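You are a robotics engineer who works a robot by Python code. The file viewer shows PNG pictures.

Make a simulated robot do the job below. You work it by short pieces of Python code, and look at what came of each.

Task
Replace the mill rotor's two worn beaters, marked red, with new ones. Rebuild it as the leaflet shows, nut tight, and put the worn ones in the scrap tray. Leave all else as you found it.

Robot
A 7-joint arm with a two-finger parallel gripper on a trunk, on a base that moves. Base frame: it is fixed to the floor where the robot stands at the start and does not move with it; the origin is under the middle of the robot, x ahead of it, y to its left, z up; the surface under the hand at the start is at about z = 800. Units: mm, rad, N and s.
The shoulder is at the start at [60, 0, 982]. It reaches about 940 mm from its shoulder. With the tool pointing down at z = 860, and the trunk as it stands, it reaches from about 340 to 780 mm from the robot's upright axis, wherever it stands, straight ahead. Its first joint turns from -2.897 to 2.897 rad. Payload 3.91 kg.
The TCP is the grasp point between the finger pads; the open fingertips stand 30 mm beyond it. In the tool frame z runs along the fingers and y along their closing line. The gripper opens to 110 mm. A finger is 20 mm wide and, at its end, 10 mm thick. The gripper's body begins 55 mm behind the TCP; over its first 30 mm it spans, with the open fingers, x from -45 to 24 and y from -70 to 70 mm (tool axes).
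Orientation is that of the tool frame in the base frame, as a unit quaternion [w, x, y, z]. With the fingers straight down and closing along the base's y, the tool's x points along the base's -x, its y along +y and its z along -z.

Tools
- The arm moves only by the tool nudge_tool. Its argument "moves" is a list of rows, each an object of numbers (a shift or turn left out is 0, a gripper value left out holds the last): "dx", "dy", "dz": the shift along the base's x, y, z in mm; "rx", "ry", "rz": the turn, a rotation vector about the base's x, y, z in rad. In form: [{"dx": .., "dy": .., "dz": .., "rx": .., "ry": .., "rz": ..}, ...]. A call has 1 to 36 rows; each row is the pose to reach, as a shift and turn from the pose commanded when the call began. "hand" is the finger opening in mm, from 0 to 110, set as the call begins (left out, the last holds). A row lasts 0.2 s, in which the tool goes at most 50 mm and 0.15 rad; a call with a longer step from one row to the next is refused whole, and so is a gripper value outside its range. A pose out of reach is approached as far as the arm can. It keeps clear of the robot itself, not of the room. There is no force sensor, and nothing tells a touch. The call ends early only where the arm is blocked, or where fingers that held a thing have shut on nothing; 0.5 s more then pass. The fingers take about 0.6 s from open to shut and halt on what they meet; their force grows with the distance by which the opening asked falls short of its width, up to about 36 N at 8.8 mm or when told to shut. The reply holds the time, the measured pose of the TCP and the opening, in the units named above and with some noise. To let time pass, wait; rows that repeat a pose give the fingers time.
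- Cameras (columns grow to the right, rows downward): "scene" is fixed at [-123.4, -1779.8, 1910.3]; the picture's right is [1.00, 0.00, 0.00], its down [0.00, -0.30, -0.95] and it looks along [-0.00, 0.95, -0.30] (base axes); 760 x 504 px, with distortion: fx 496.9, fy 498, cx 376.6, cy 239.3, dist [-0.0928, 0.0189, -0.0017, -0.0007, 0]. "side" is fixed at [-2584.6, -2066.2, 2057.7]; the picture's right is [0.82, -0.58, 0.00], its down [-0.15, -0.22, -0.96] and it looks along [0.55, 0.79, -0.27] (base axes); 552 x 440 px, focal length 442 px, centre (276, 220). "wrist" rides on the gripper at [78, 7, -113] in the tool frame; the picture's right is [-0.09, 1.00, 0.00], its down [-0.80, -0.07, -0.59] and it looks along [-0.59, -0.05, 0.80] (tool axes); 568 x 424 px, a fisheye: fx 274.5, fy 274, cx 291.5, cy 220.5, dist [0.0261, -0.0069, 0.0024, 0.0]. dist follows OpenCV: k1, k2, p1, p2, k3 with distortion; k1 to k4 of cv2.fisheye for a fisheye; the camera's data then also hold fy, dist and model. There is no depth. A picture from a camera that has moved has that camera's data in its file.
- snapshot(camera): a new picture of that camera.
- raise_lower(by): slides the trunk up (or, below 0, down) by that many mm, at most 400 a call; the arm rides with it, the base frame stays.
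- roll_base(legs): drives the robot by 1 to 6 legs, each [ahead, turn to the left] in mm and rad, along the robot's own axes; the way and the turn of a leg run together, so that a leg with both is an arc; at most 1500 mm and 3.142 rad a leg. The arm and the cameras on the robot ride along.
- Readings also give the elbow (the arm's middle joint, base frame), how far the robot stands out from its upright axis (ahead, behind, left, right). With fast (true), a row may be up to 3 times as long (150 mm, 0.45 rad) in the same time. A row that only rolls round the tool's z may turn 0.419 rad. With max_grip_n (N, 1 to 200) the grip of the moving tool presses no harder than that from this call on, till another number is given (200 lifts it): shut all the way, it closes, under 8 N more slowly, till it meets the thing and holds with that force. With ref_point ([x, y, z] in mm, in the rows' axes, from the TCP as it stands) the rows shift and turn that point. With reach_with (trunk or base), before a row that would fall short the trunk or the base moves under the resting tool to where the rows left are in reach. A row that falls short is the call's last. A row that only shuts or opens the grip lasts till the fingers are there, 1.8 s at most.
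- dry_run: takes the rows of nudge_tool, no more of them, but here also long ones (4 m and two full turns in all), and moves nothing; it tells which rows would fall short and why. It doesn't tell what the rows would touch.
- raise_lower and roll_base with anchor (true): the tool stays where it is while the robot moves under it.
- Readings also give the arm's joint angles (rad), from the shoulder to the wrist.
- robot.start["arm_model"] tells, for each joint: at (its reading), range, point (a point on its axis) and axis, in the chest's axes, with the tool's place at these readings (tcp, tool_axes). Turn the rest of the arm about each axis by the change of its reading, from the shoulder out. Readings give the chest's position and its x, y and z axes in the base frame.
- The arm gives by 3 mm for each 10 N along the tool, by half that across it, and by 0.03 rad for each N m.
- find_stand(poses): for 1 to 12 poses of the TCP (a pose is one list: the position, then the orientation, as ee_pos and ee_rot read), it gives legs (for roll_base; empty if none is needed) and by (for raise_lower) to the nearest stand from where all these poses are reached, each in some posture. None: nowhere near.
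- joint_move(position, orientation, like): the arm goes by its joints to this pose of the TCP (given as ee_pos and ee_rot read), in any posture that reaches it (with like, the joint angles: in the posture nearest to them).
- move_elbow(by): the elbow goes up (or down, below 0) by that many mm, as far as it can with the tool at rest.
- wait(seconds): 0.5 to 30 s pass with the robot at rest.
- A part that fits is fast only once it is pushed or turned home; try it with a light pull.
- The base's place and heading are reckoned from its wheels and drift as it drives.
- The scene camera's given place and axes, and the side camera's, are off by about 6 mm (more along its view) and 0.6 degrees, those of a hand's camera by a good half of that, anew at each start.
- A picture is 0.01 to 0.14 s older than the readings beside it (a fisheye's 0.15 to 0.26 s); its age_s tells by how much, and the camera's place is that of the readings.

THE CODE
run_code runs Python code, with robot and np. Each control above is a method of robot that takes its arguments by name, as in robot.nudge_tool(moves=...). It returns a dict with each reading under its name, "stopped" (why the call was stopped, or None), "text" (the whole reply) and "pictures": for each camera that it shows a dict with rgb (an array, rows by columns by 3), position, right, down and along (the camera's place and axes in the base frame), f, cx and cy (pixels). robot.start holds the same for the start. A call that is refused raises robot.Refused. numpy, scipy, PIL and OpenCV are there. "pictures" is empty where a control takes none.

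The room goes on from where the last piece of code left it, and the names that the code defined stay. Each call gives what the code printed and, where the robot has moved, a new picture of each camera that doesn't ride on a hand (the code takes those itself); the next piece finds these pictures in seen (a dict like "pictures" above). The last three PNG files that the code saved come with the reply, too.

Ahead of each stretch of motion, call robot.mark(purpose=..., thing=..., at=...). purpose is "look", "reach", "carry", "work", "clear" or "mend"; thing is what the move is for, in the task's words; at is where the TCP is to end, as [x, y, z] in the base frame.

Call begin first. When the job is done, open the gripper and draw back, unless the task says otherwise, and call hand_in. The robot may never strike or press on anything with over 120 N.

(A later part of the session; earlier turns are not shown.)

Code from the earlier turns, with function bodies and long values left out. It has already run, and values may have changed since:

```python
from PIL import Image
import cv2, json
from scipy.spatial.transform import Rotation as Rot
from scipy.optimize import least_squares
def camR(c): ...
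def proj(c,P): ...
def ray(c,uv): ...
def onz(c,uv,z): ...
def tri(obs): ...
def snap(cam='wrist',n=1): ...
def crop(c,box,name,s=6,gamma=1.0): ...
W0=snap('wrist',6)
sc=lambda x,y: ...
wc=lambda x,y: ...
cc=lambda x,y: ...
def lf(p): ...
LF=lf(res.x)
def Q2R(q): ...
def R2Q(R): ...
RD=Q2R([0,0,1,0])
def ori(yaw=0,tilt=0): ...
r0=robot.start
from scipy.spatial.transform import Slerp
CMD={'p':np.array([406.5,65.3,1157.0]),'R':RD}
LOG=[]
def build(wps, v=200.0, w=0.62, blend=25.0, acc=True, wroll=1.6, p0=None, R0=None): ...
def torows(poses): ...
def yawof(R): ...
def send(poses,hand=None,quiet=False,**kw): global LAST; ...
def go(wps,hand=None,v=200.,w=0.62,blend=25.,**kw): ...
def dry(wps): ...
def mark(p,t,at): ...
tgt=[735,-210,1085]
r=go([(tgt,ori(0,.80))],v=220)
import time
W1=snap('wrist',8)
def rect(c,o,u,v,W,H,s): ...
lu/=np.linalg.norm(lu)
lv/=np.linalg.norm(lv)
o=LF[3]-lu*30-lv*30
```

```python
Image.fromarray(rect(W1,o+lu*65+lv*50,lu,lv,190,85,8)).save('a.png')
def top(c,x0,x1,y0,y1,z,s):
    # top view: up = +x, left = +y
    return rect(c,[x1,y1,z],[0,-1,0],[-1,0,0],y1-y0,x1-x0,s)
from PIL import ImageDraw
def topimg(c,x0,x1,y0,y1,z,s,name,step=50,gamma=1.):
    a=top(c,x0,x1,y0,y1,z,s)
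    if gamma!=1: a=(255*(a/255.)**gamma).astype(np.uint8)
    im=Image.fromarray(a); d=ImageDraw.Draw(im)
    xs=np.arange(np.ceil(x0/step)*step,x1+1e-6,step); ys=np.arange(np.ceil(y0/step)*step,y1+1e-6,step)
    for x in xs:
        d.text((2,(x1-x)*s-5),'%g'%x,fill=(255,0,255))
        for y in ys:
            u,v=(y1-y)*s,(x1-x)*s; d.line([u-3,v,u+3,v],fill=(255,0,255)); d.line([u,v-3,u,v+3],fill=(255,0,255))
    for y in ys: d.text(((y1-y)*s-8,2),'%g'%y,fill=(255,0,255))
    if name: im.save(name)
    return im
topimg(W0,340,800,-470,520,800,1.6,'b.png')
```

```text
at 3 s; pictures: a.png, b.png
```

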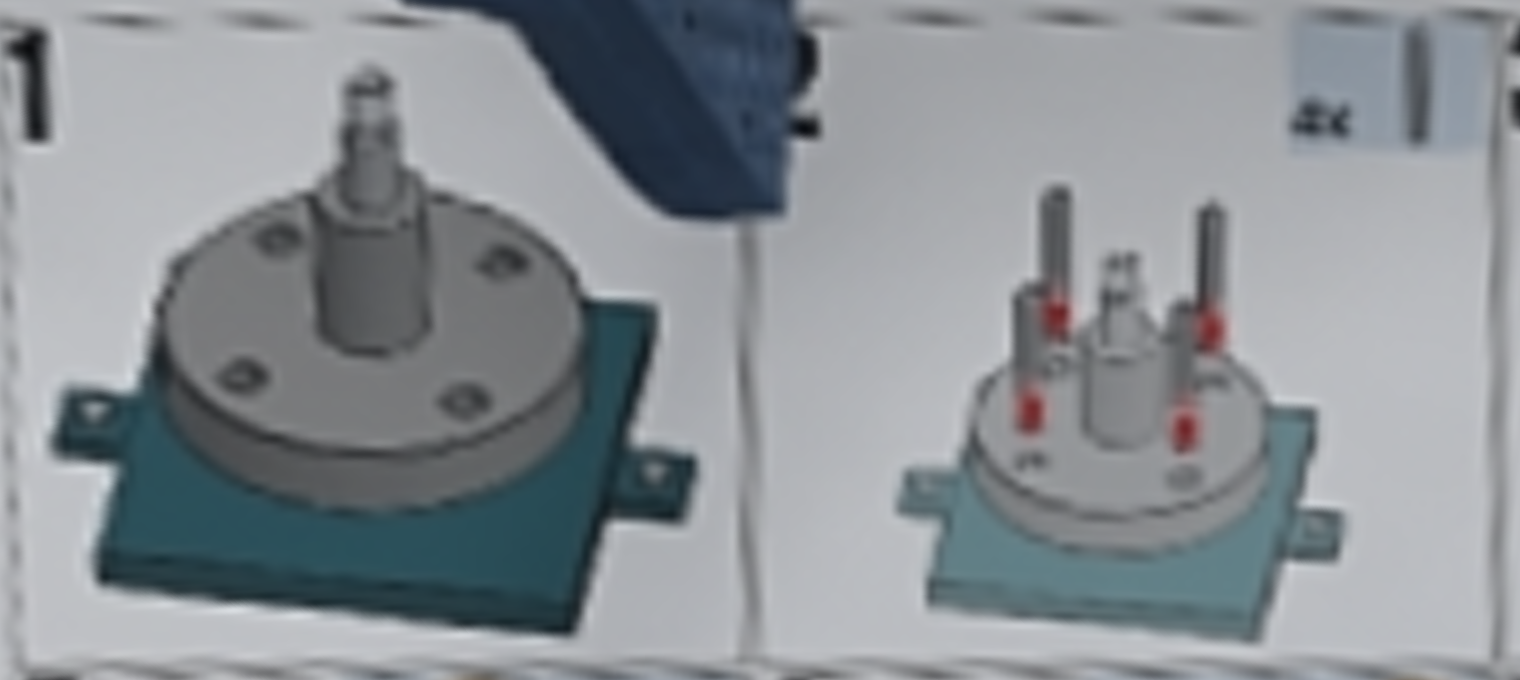

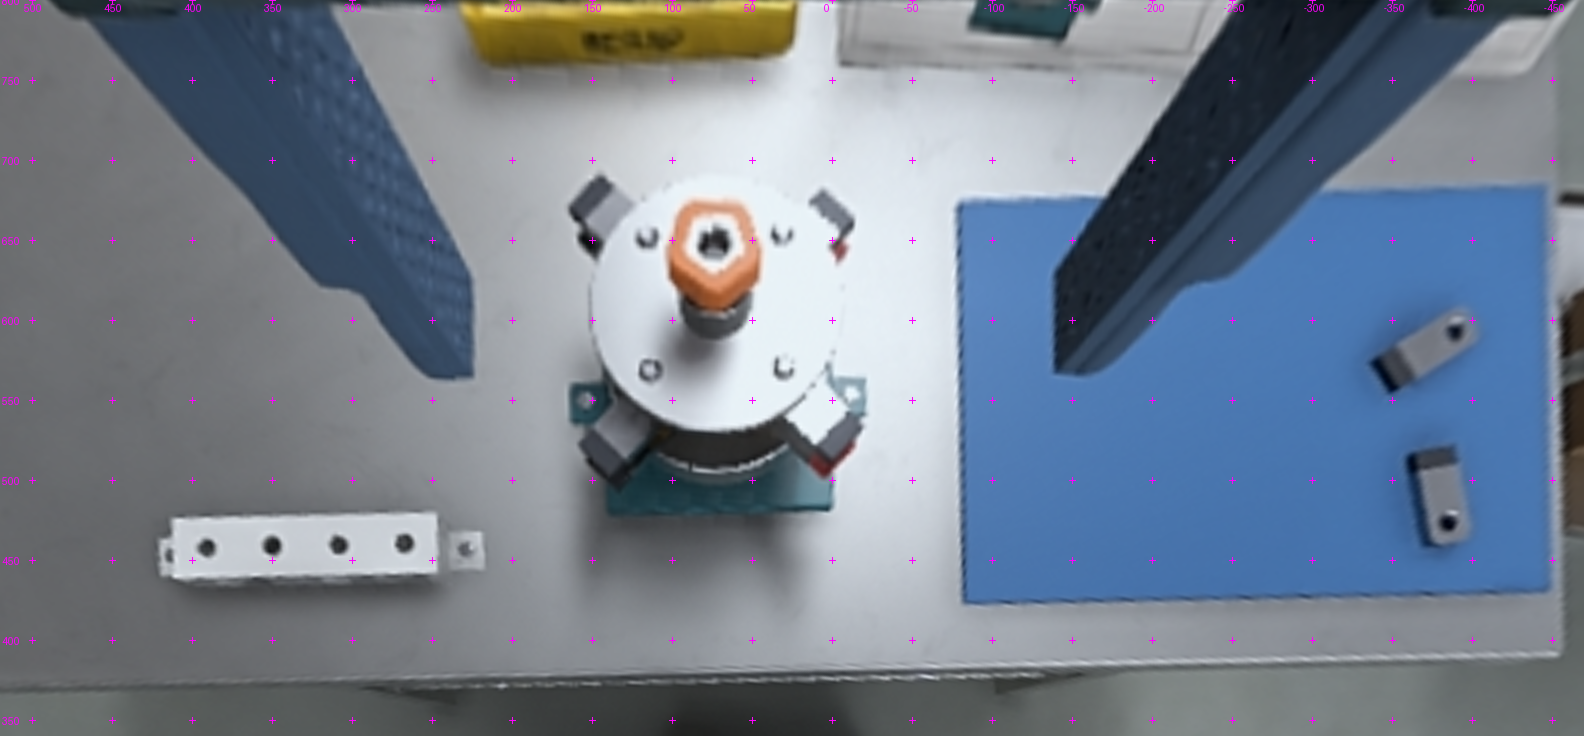

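```python
L=[robot.snapshot(camera='wrist')['pictures']['wrist'] for i in range(6)]
for l in L: print(l['position'],l['along'].tolist(),l['right'].tolist(),l['age_s'])
print(np.std([l['rgb'].astype(float) for l in L],0).mean())
R1=Q2R(LAST['ee_rot']).as_matrix()
print(R1.T@(W1['position']-np.array(LAST['ee_pos'])), (camR(W1)@R1).round(4).tolist())
print(LAST.keys(), LAST['pictures'].keys())
for k,c in LAST['pictures'].items(): print(k,c['position'])
print(robot.start['pictures']['wrist']['position'])
print([m for m in dir(robot) if not m.startswith('_')])
```

```text
[ 598.5 -205.6 1105.9] [0.9891, -0.0529, -0.1376] [0.062, 0.9961, 0.063] 0.231
[ 598.5 -205.6 1105.9] [0.9891, -0.0529, -0.1376] [0.062, 0.9961, 0.063] 0.231
[ 598.5 -205.6 1105.9] [0.9891, -0.0529, -0.1376] [0.062, 0.9961, 0.063] 0.231
[ 598.5 -205.6 1105.9] [0.9891, -0.0529, -0.1376] [0.062, 0.9961, 0.063] 0.231
[ 598.5 -205.6 1105.9] [0.9891, -0.0529, -0.1376] [0.062, 0.9961, 0.063] 0.231
[ 598.5 -205.6 1105.9] [0.9891, -0.0529, -0.1376] [0.062, 0.9961, 0.063] 0.231
5.619557207874193
[  79.27    6.2  -112.06] [[-0.0884, 0.9961, 0.0005], [-0.8018, -0.0708, -0.5934], [-0.591, -0.0529, 0.805]]
dict_keys(['stopped', 'text', 'time', 'ee_pos', 'ee_rot', 'opening', 'joint angles', 'elbow', "joints allow a turn about the tool's z of", 'trunk travel left (down, up)', 'robot x, y, heading', 'stands out', 'chest position', 'chest axes', 'pictures']) dict_keys([])
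[ 327.7   72.1 1269.8]
['Refused', 'start']
at 3 s; pictures: none, as the robot has not moved
```

```python
VIEWS={}
def keep(name,n=6):
    time.sleep(.35)
    c=snap('wrist',n); c['cmd']=(CMD['p'].copy(),CMD['R']); c['ee']=(np.array(LAST['ee_pos']),Q2R(LAST['ee_rot'])); c['open']=LAST['opening']; c['q']=LAST['joint angles']
    VIEWS[name]=c
    Rm=CMD['R'].as_matrix()
    print(name,'cam - cmd-cam:',c['position']-(CMD['p']+Rm@np.array([78.,7,-113])),' in tool from ee:',Rm.T@(c['position']-c['ee'][0]))
    return c
def show(c,name='w.png',s=2): Image.fromarray(c['rgb']).resize((int(568*s),int(424*s)),Image.BICUBIC).save(name)
W0['cmd']=(np.array([406.5,65.3,1157.0]),RD); W0['ee']=(np.array(r0['ee_pos']),Q2R(r0['ee_rot'])); VIEWS['0']=W0
mark('reach','nut',[535,73,965])
go([([600,-130,1065],ori(-.6,.15))],v=200)
A=keep('A'); show(A)
topimg(A,340,800,-470,520,800,1.6,'b.png')
```

```text
t 5.1 pos [600.8, -130.1, 1065.0] err [ 0.8 -0.1  0. ] rot err(mrad) [-5.  3. -5.] open 110.1 j7 0.309
A cam - cmd-cam: [ 1.84  0.94 -0.07]  in tool from ee: [  77.75    8.44 -112.89]
at 5 s; pictures: scene, side, w.png, b.png
```

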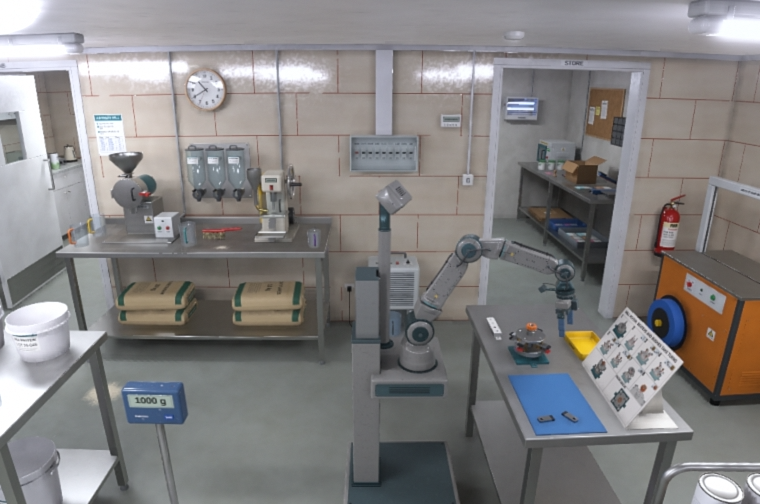

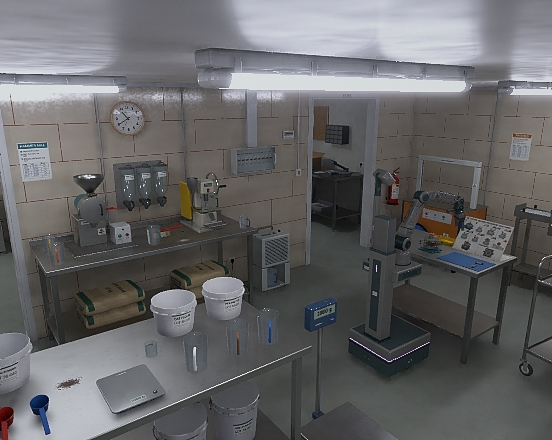

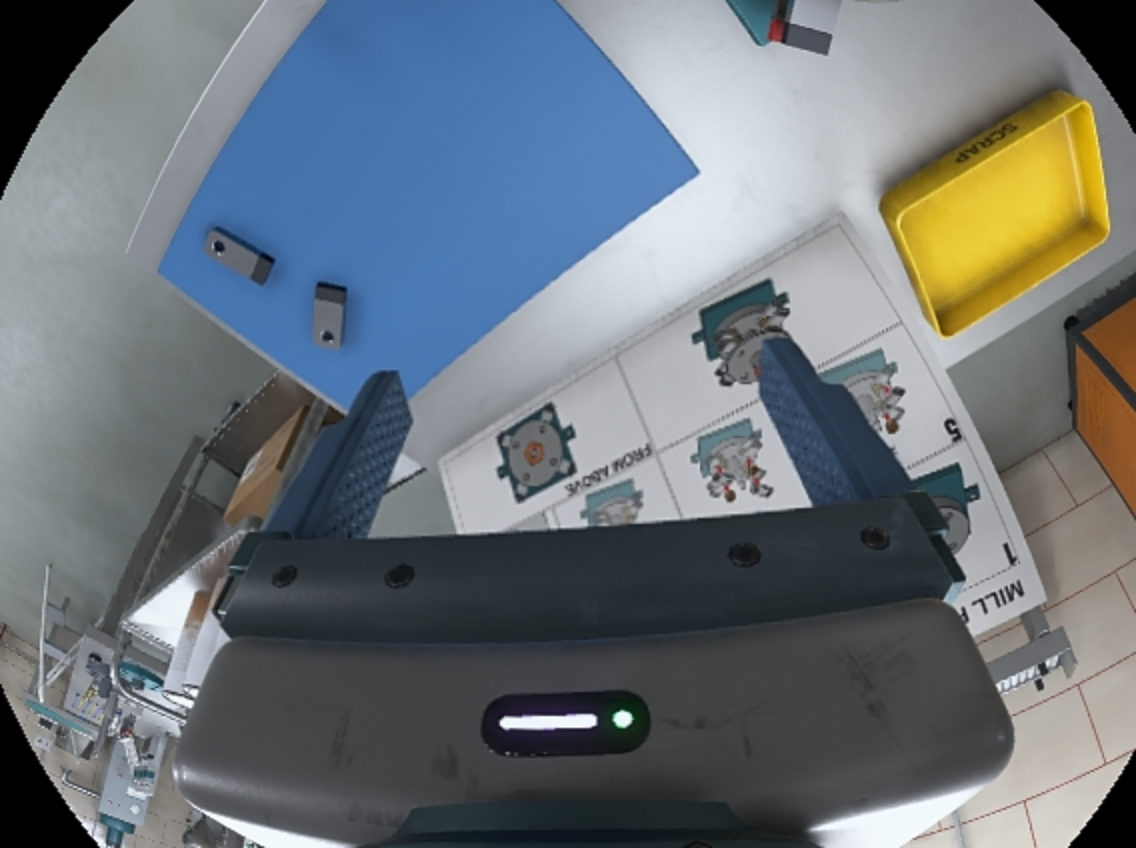

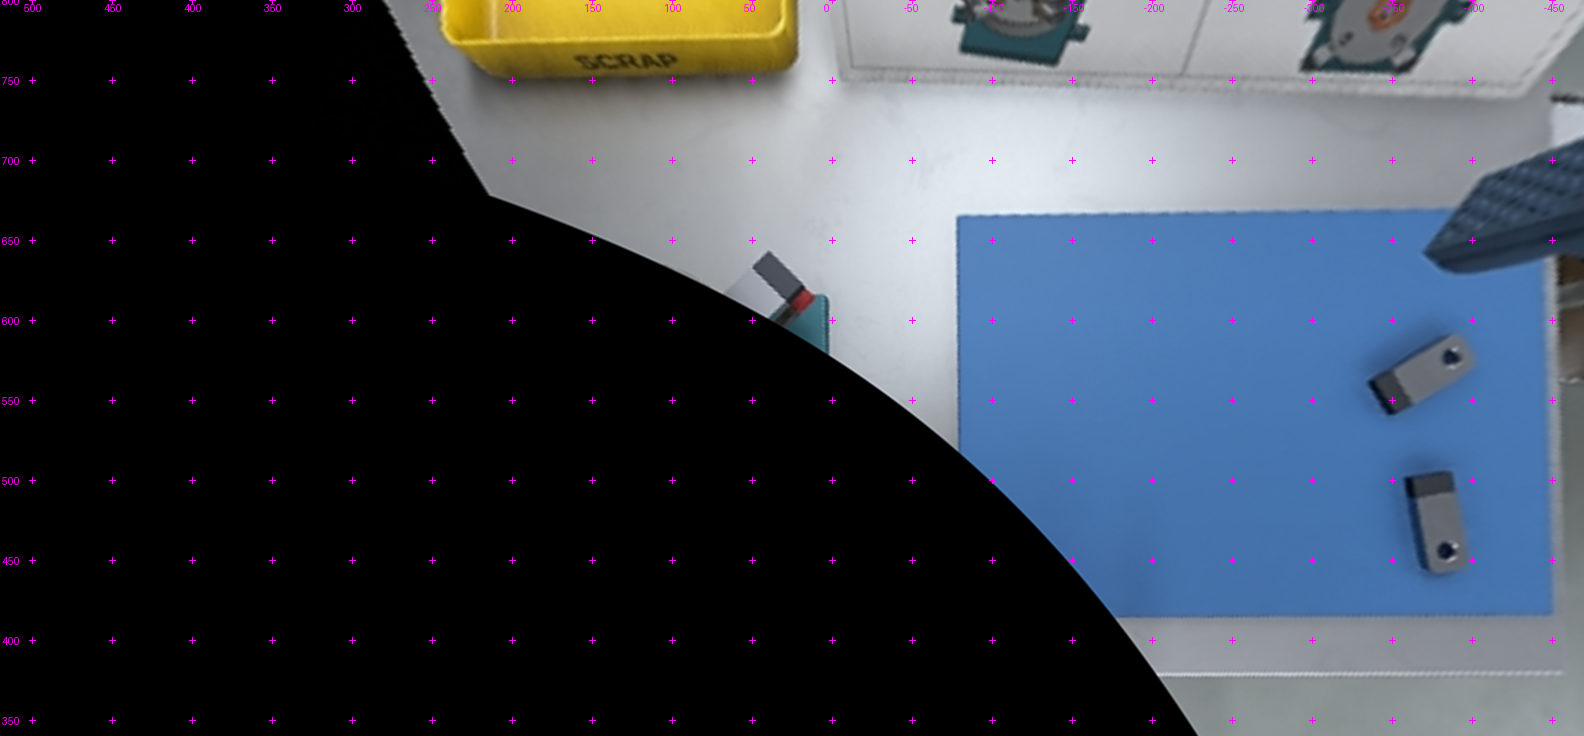

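```python
go([([552,20,1050],ori(-1.6,0))],v=200,w=.68)
B=keep('B'); show(B,'a.png')
go([([536,73,1015],ori(-2.2,0))],v=200,w=.68,hand=70)
C=keep('C'); show(C,'b.png')
print(LAST['text'])
```

```text
t 7.2 pos [551.3, 19.7, 1050.4] err [-0.7 -0.3  0.4] rot err(mrad) [ 3. -3. -2.] open 110.1 j7 1.522
B cam - cmd-cam: [-0.57 -1.16  0.8 ]  in tool from ee: [  77.14    7.15 -113.4 ]
t 8.7 pos [535.4, 74.7, 1014.6] err [-0.6  1.7 -0.4] rot err(mrad) [-1. -3. -4.] open 70.2 j7 2.211
C cam - cmd-cam: [0.14 1.76 0.9 ]  in tool from ee: [  78.48    7.56 -114.3 ]
time: 8.7
ee_pos: [535.4, 74.7, 1014.6]
ee_rot: [0.001, 0.892, 0.452, 0.001]
opening: 70.2
joint angles: [-0.545, 0.332, -0.489, 1.71, 0.168, 1.141, 2.211]
elbow: [201.4, 65.0, 1332.3]
joints allow a turn about the tool's z of: [0.873, -6.283]
trunk travel left (down, up): [-427.0, 183.0]
robot x, y, heading: [-3.5, -1.2, 0.005]
stands out: [612.0, 250.0, 258.0, 258.0]
chest position: [-0.1, -0.3, 982.8]
chest axes: [[1.0, 0.0, -0.0001], [0.0, 1.0, -0.0002], [0.0001, 0.0002, 1.0]]
at 9 s; pictures: scene, side, a.png, b.png
```

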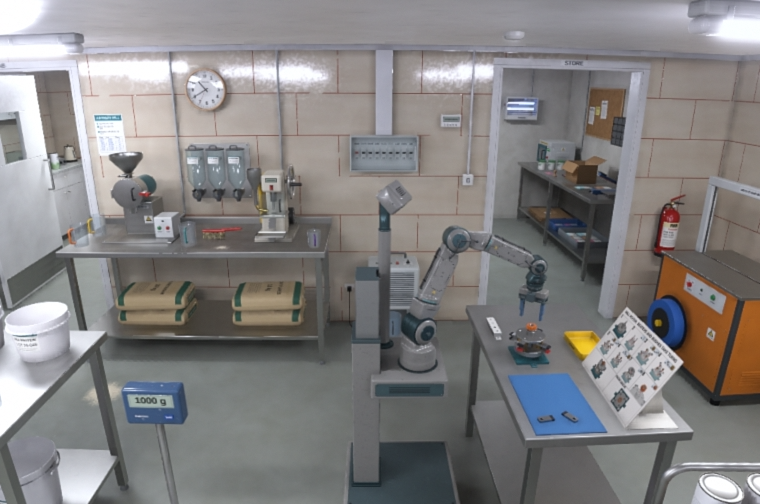

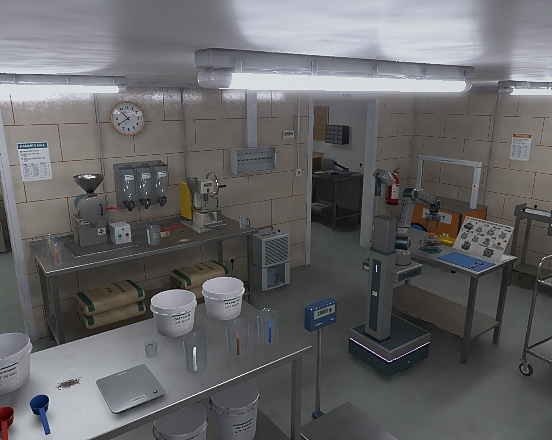

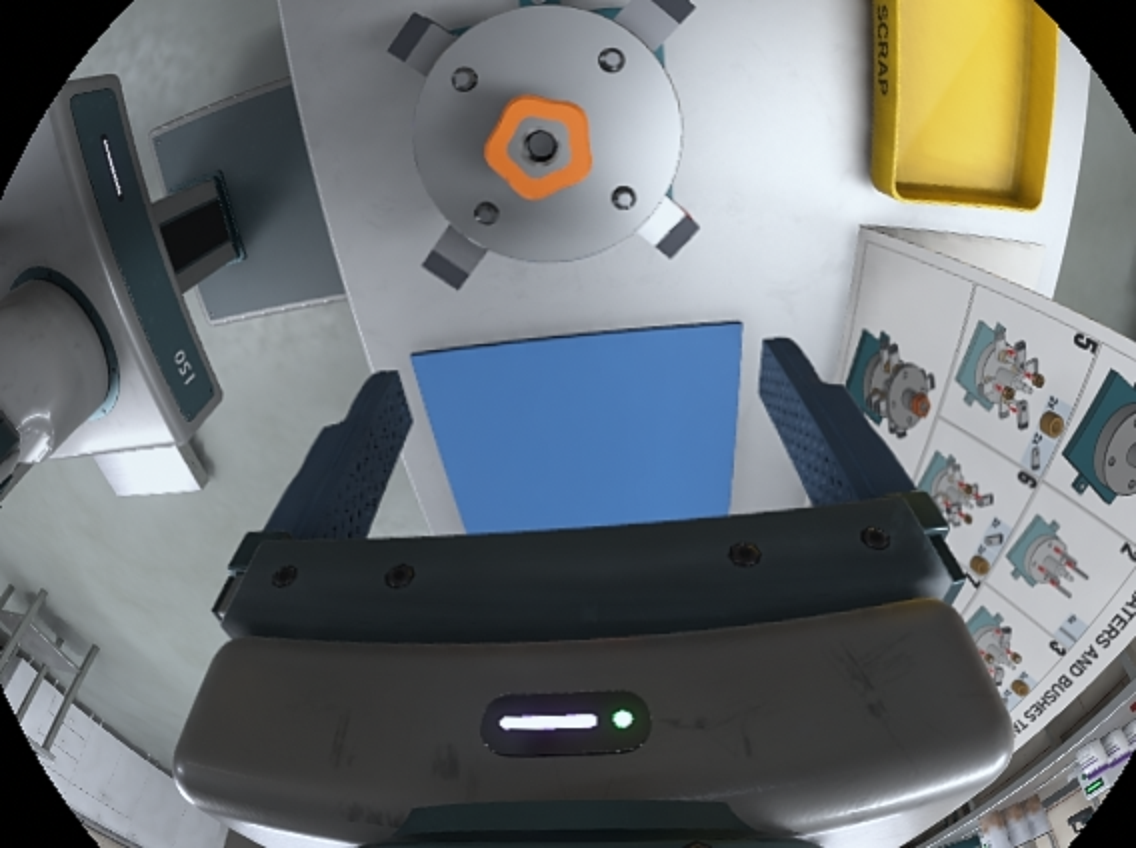

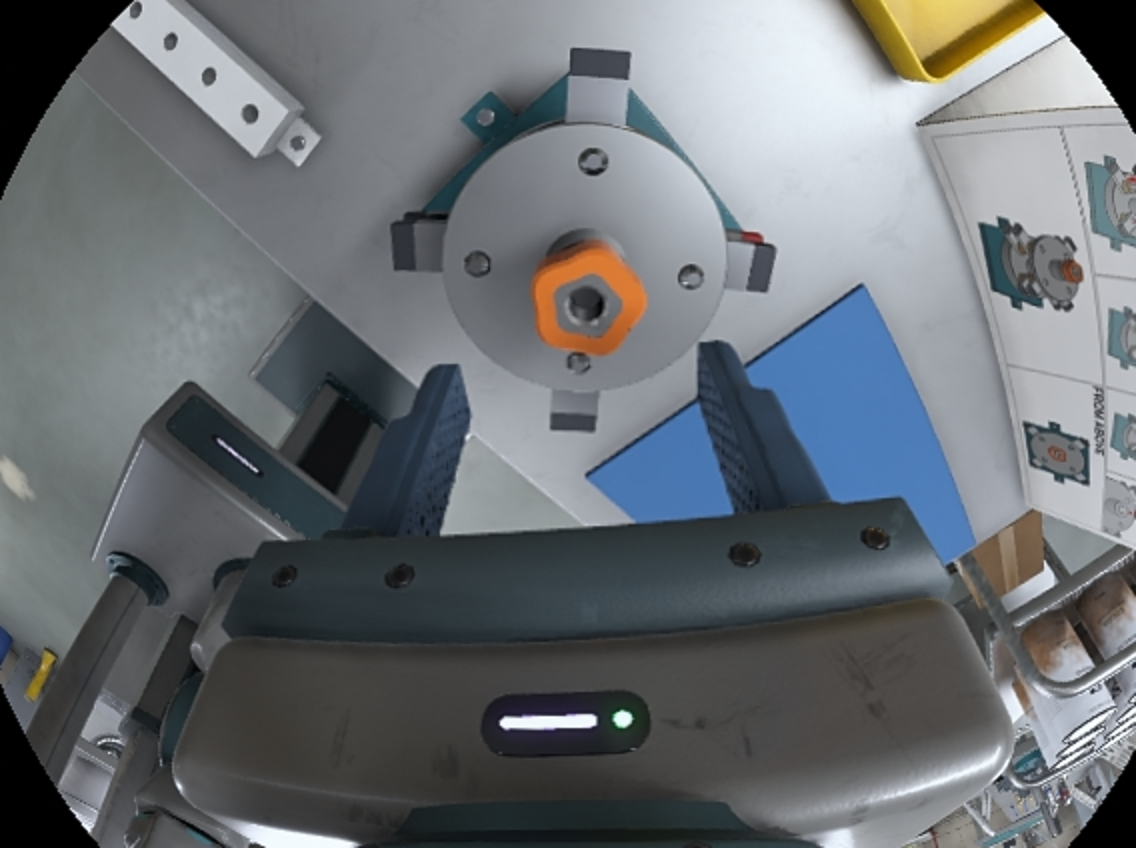

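```python
def orth(M):
    u,s,vt=np.linalg.svd(M); return u@vt
MN=orth(np.mean([camR(c)@c['ee'][1].as_matrix() for c in VIEWS.values()],0)); print(MN.round(4).tolist())
TN=np.array([78.2,7.0,-113.2])
def toolpose(c):
    R=Rot.from_matrix(orth(camR(c)).T@MN); 
    R=Rot.concatenate([R,c['ee'][1]]).mean()
    p=c['position']-R.apply(TN); return (p+c['ee'][0])/2,R
OBS={
'0':dict(NR=(564,357),NL=(651,350),FR=(574,428),FL=(654.5,421),nut=(614,421),m1=(419,224),m2=(474,450),m3=(132,299),r1=(814,236),r2=(854,236),r3=(892,236.5),r4=(928,237.5),rs=(774.5,232),bs=(692,329),b1=(180,322),b2=(218,414)),
'A':dict(m2=(699,173),m3=(159,271),b1=(218,246),b2=(327.5,336)),
'B':dict(NL=(464,79),FL=(611,60),NR=(486,212),FR=(623.5,197),m1=(412,354),m2=(742,323),nut=(540,146)),
'C':dict(FL=(593,161),NL=(477,263),FR=(691,277),NR=(578,363),m1=(586,476),m2=(864,285),r1=(250,113),r2=(209,76),r3=(170.5,41),r4=(135,9),bs=(486,118),rs=(299,143),nut=(585,305))}
OBS={v:{k:np.array(wc(*p)) for k,p in d.items()} for v,d in OBS.items()}
def patches(c,d,name,h=9,s=12,cols=6):
    ks=list(d); rows=(len(ks)+cols-1)//cols; W=2*h*s
    im=Image.new('RGB',(cols*W,rows*W))
    for i,k in enumerate(ks):
        u,v=d[k]; g=(np.arange(W)+.5)/s-h; X,Y=np.meshgrid(g+u,g+v)
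        a=cv2.remap(c['rgb'],X.astype(np.float32),Y.astype(np.float32),cv2.INTER_CUBIC)
        t=Image.fromarray(a); dr=ImageDraw.Draw(t); m=W/2
        dr.line([m-5,m,m+5,m],fill=(255,0,255)); dr.line([m,m-5,m,m+5],fill=(255,0,255)); dr.text((3,3),k,fill=(255,0,0)); dr.rectangle([0,0,W-1,W-1],outline=(0,0,0))
        im.paste(t,((i%cols)*W,(i//cols)*W))
    im.save(name)
patches(W0,OBS['0'],'a.png'); patches(B,OBS['B'],'b.png'); patches(C,OBS['C'],'c.png')
def mkcam(c,mount,dp=np.zeros(6)):
    p,R=toolpose(c); p=p+dp[:3]; R=Rot.from_rotvec(dp[3:]/1000)*R
    M=Rot.from_rotvec(mount[3:6]/1000).as_matrix()@MN@R.as_matrix().T
    o=dict(c); o.update(position=p+R.apply(TN+mount[:3]),right=M[0],down=M[1],along=M[2],tp=p,tR=R)
    if len(mount)>6: o['f']=c['f']*(1+mount[6]/1000); o['fy']=c['fy']*(1+mount[6]/1000)
    return o
def BA(OBS,sig=.4,extra=None,verbose=True):
    vs=list(OBS); ks=sorted({k for v in vs for k in OBS[v]}); ks=[k for k in ks if sum(k in OBS[v] for v in vs)>1]
    P0=np.array([tri([(VIEWS[v],OBS[v][k]) for v in vs if k in OBS[v]])[0] for k in ks])
    def un(x): return x[:7],x[7:7+6*len(vs)].reshape(-1,6),x[7+6*len(vs):].reshape(-1,3)
    def f(x):
        m,dp,P=un(x); out=[m[:3]/3.5,m[3:6]/8,m[6:]/1.,(dp[:,:3]/.4).ravel(),(dp[:,3:]/1.2).ravel()]
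        for i,v in enumerate(vs):
            c=mkcam(VIEWS[v],m,dp[i]); kk=[k for k in ks if k in OBS[v]]
            out.append(((proj(c,P[[ks.index(k) for k in kk]])-np.array([OBS[v][k] for k in kk]))/sig).ravel())
        if extra: out.append(extra(m,dict(zip(ks,P))))
        return np.concatenate(out)
    res=least_squares(f,np.r_[np.zeros(7+6*len(vs)),P0.ravel()],loss='soft_l1',f_scale=2.)
    m,dp,P=un(res.x); sd=np.sqrt(np.diag(np.linalg.inv(res.jac.T@res.jac)))
    if verbose:
        print('mount',m,'sd',sd[:7],'cost',res.cost,len(res.fun)-len(res.x))
        for i,v in enumerate(vs):
            c=mkcam(VIEWS[v],m,dp[i]); print(v,dp[i],{k:tuple(np.round(proj(c,P[ks.index(k)])-OBS[v][k],1).tolist()) for k in ks if k in OBS[v]})
        for k,p,s_ in zip(ks,P,un(sd)[2]): print(k,p,s_)
    return m,dict(zip(vs,dp)),dict(zip(ks,P))
MOUNT,DP,PTS=BA(OBS)
```

```text
[[-0.0876, 0.9962, 0.001], [-0.8008, -0.0698, -0.5948], [-0.5924, -0.0529, 0.8039]]
mount [ 4.05  2.37 -1.28  0.42 -7.01 -7.67 -0.13] sd [1.39 0.87 3.47 3.43 2.39 2.94 0.99] cost 46.70418116603478 32
0 [-0.09  0.07 -0.03 -0.43  0.54 -1.24] {'FL': (-0.7, 0.2), 'FR': (-0.1, 0.0), 'NL': (0.3, 0.1), 'NR': (0.7, -0.0), 'b1': (-0.1, 0.0), 'b2': (-0.1, 0.0), 'bs': (-0.3, 0.1), 'm1': (1.7, -0.4), 'm2': (-0.3, -0.5), 'm3': (-0.5, 0.1), 'nut': (0.1, -0.0), 'r1': (0.1, 0.0), 'r2': (-0.0, -0.0), 'r3': (0.0, 0.0), 'r4': (0.1, 0.0), 'rs': (-0.4, 0.0)}
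A [ 0.1   0.31 -0.16  1.25 -0.51 -0.15] {'b1': (0.0, -0.0), 'b2': (0.0, -0.0), 'm2': (0.2, -0.0), 'm3': (0.2, -0.2)}
B [-0.69 -2.93  0.3  -1.83  0.48  4.1 ] {'FL': (-0.4, -0.2), 'FR': (0.0, -0.0), 'NL': (-0.1, 0.3), 'NR': (0.2, 0.9), 'm1': (0.4, 1.6), 'm2': (0.3, -0.3), 'nut': (-0.4, -0.2)}
C [ 0.67  0.49 -0.09  0.61 -0.29 -0.73] {'FL': (0.1, -0.2), 'FR': (-0.1, -0.0), 'NL': (0.0, -0.2), 'NR': (-0.2, -0.2), 'bs': (-0.2, -0.1), 'm1': (-0.1, -0.0), 'm2': (0.0, 0.3), 'nut': (0.4, -0.0), 'r1': (0.1, 0.0), 'r2': (-0.0, -0.0), 'r3': (0.0, 0.0), 'r4': (0.0, 0.0), 'rs': (-0.2, -0.2)}
FL [578.16 110.62 905.28] [0.79 0.67 4.29]
FR [577.5   46.17 906.64] [0.69 0.63 4.21]
NL [513.37 111.18 904.96] [0.68 0.65 4.17]
NR [512.72  46.42 905.78] [0.6  0.62 4.15]
b1 [ 458.96 -354.84  822.29] [1.31 2.73 5.31]
b2 [ 571.75 -353.51  827.79] [1.45 3.54 5.94]
bs [544.82 158.97 806.8 ] [0.86 0.86 4.63]
m1 [417.99 -69.16 809.01] [0.95 1.31 4.54]
m2 [661.78 -71.08 809.24] [0.86 0.78 4.26]
m3 [ 421.58 -423.79  812.26] [1.61 3.49 5.48]
nut [545.44  78.71 947.93] [0.68 0.59 4.07]
r1 [454.68 269.74 815.61] [1.12 1.4  4.48]
r2 [454.46 309.78 814.88] [1.23 1.63 4.5 ]
r3 [454.27 351.03 813.71] [1.34 1.89 4.54]
r4 [454.02 393.05 812.55] [1.47 2.18 4.58]
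rs [454.99 236.34 800.55] [1.05 1.26 4.54]
at 9 s; pictures: a.png, b.png, c.png
```

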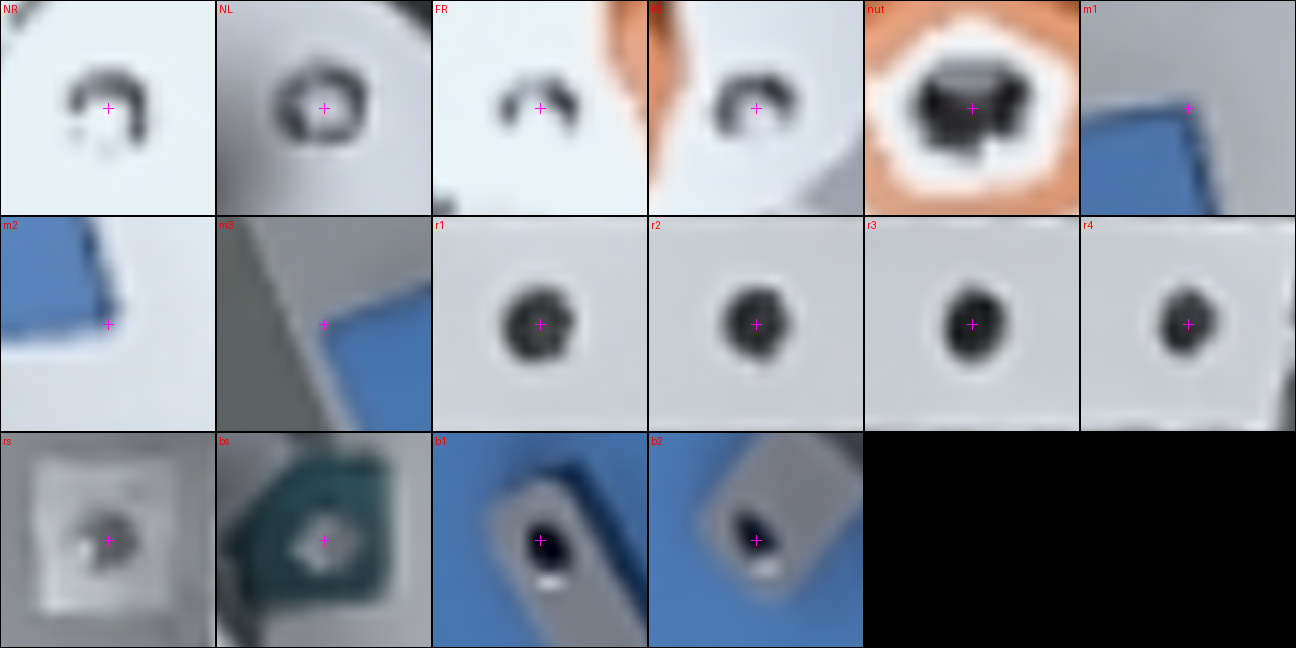

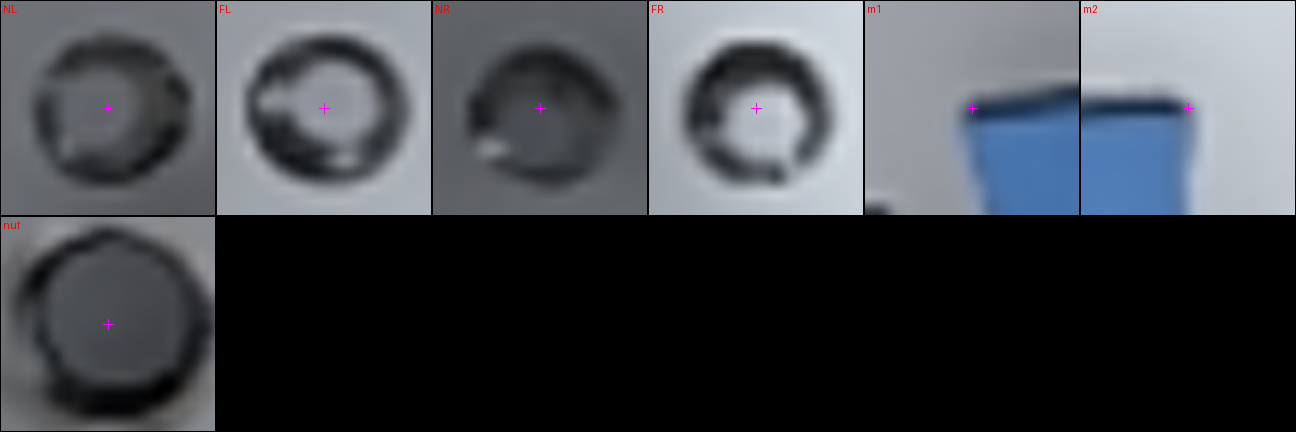

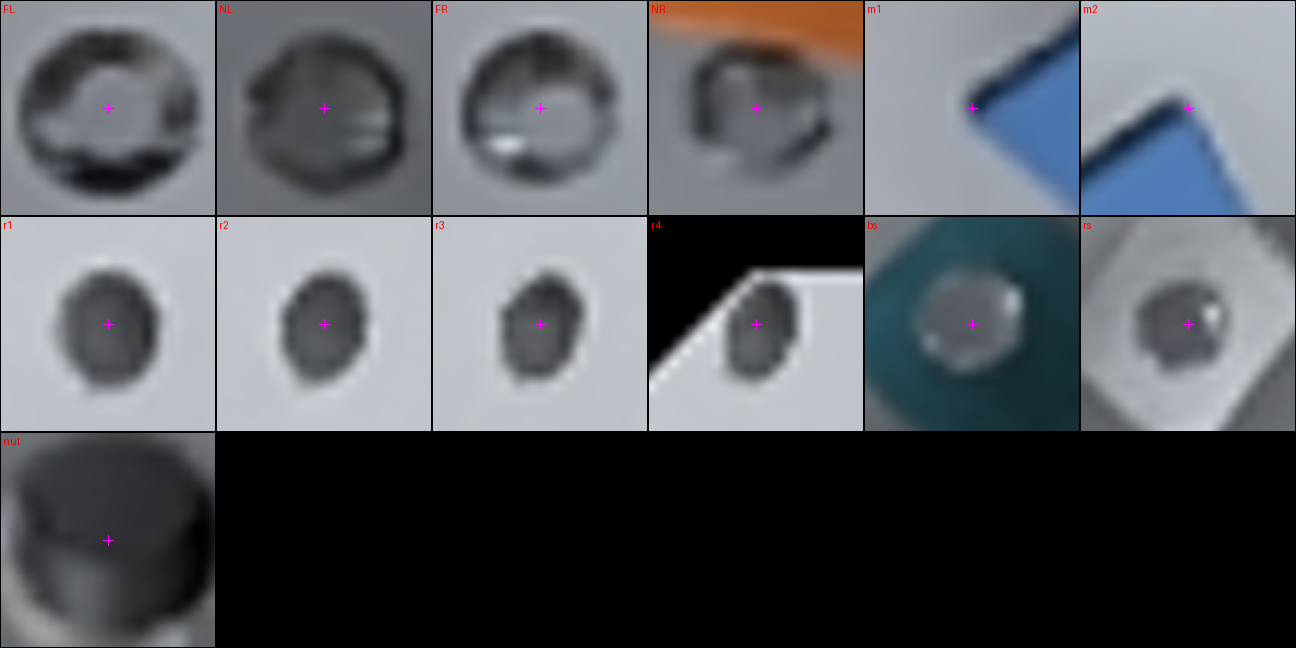

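```python
W1['cmd']=(np.array([735.,-210,1085]),ori(0,.8)); W1['ee']=(np.array(LOG[0][2]),Q2R(LOG[0][3])); VIEWS['1']=W1
def adj(v,k,du,dv): OBS[v][k]=OBS[v][k]+np.array([du,dv])/12.
for a in [('0','NL',-2,-2),('0','m1',0,2),('0','m2',2,3),('0','m3',0,2),('0','FR',0,2),('0','b1',3,8),('0','b2',2,5),('B','NL',5,2),('B','FL',3,2),('B','NR',4,7),('B','FR',3,6),('B','m1',-5,10),('B','m2',4,5),('C','FL',2,4),('C','NL',3,6),('C','FR',0,1),('C','NR',6,3),('C','m1',-2,8),('C','m2',-3,0),('C','r1',1,5),('C','r2',1,4),('C','r3',2,3),('C','r4',5,4),('C','bs',-2,-4),('C','rs',-6,0)]: adj(*a)
for v in '0BC': OBS[v].pop('nut')
lo=np.array([903.,-3,1064]); 
ims=[rect(mkcam(VIEWS[v],MOUNT),lo-lu*30-lv*30,lu,lv,490,360,1.5) for v in '1ABC']
Image.fromarray(np.vstack([np.hstack(ims[:2]),np.hstack(ims[2:])])).save('a.png')
def toolcam(c,mount):
    M=Rot.from_rotvec(mount[3:6]/1000).as_matrix()@MN
    o=dict(c); o.update(position=TN+mount[:3],right=M[0],down=M[1],along=M[2]); return o
def fingerpts(op): return {n+('+' if sx>0 else '-'):np.array([sx*10,sy*op/2,30.]) for n,sy in (('L',-1),('R',1)) for sx in (1,-1)}
tc=toolcam(C,MOUNT)
patches(C,{k:proj(tc,p) for k,p in fingerpts(70.2).items()},'b.png',h=25,s=8,cols=4)
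patches(B,{k:proj(tc,p) for k,p in fingerpts(110.1).items()},'c.png',h=25,s=8,cols=4)
```

```text
at 9 s; pictures: a.png, b.png, c.png
```

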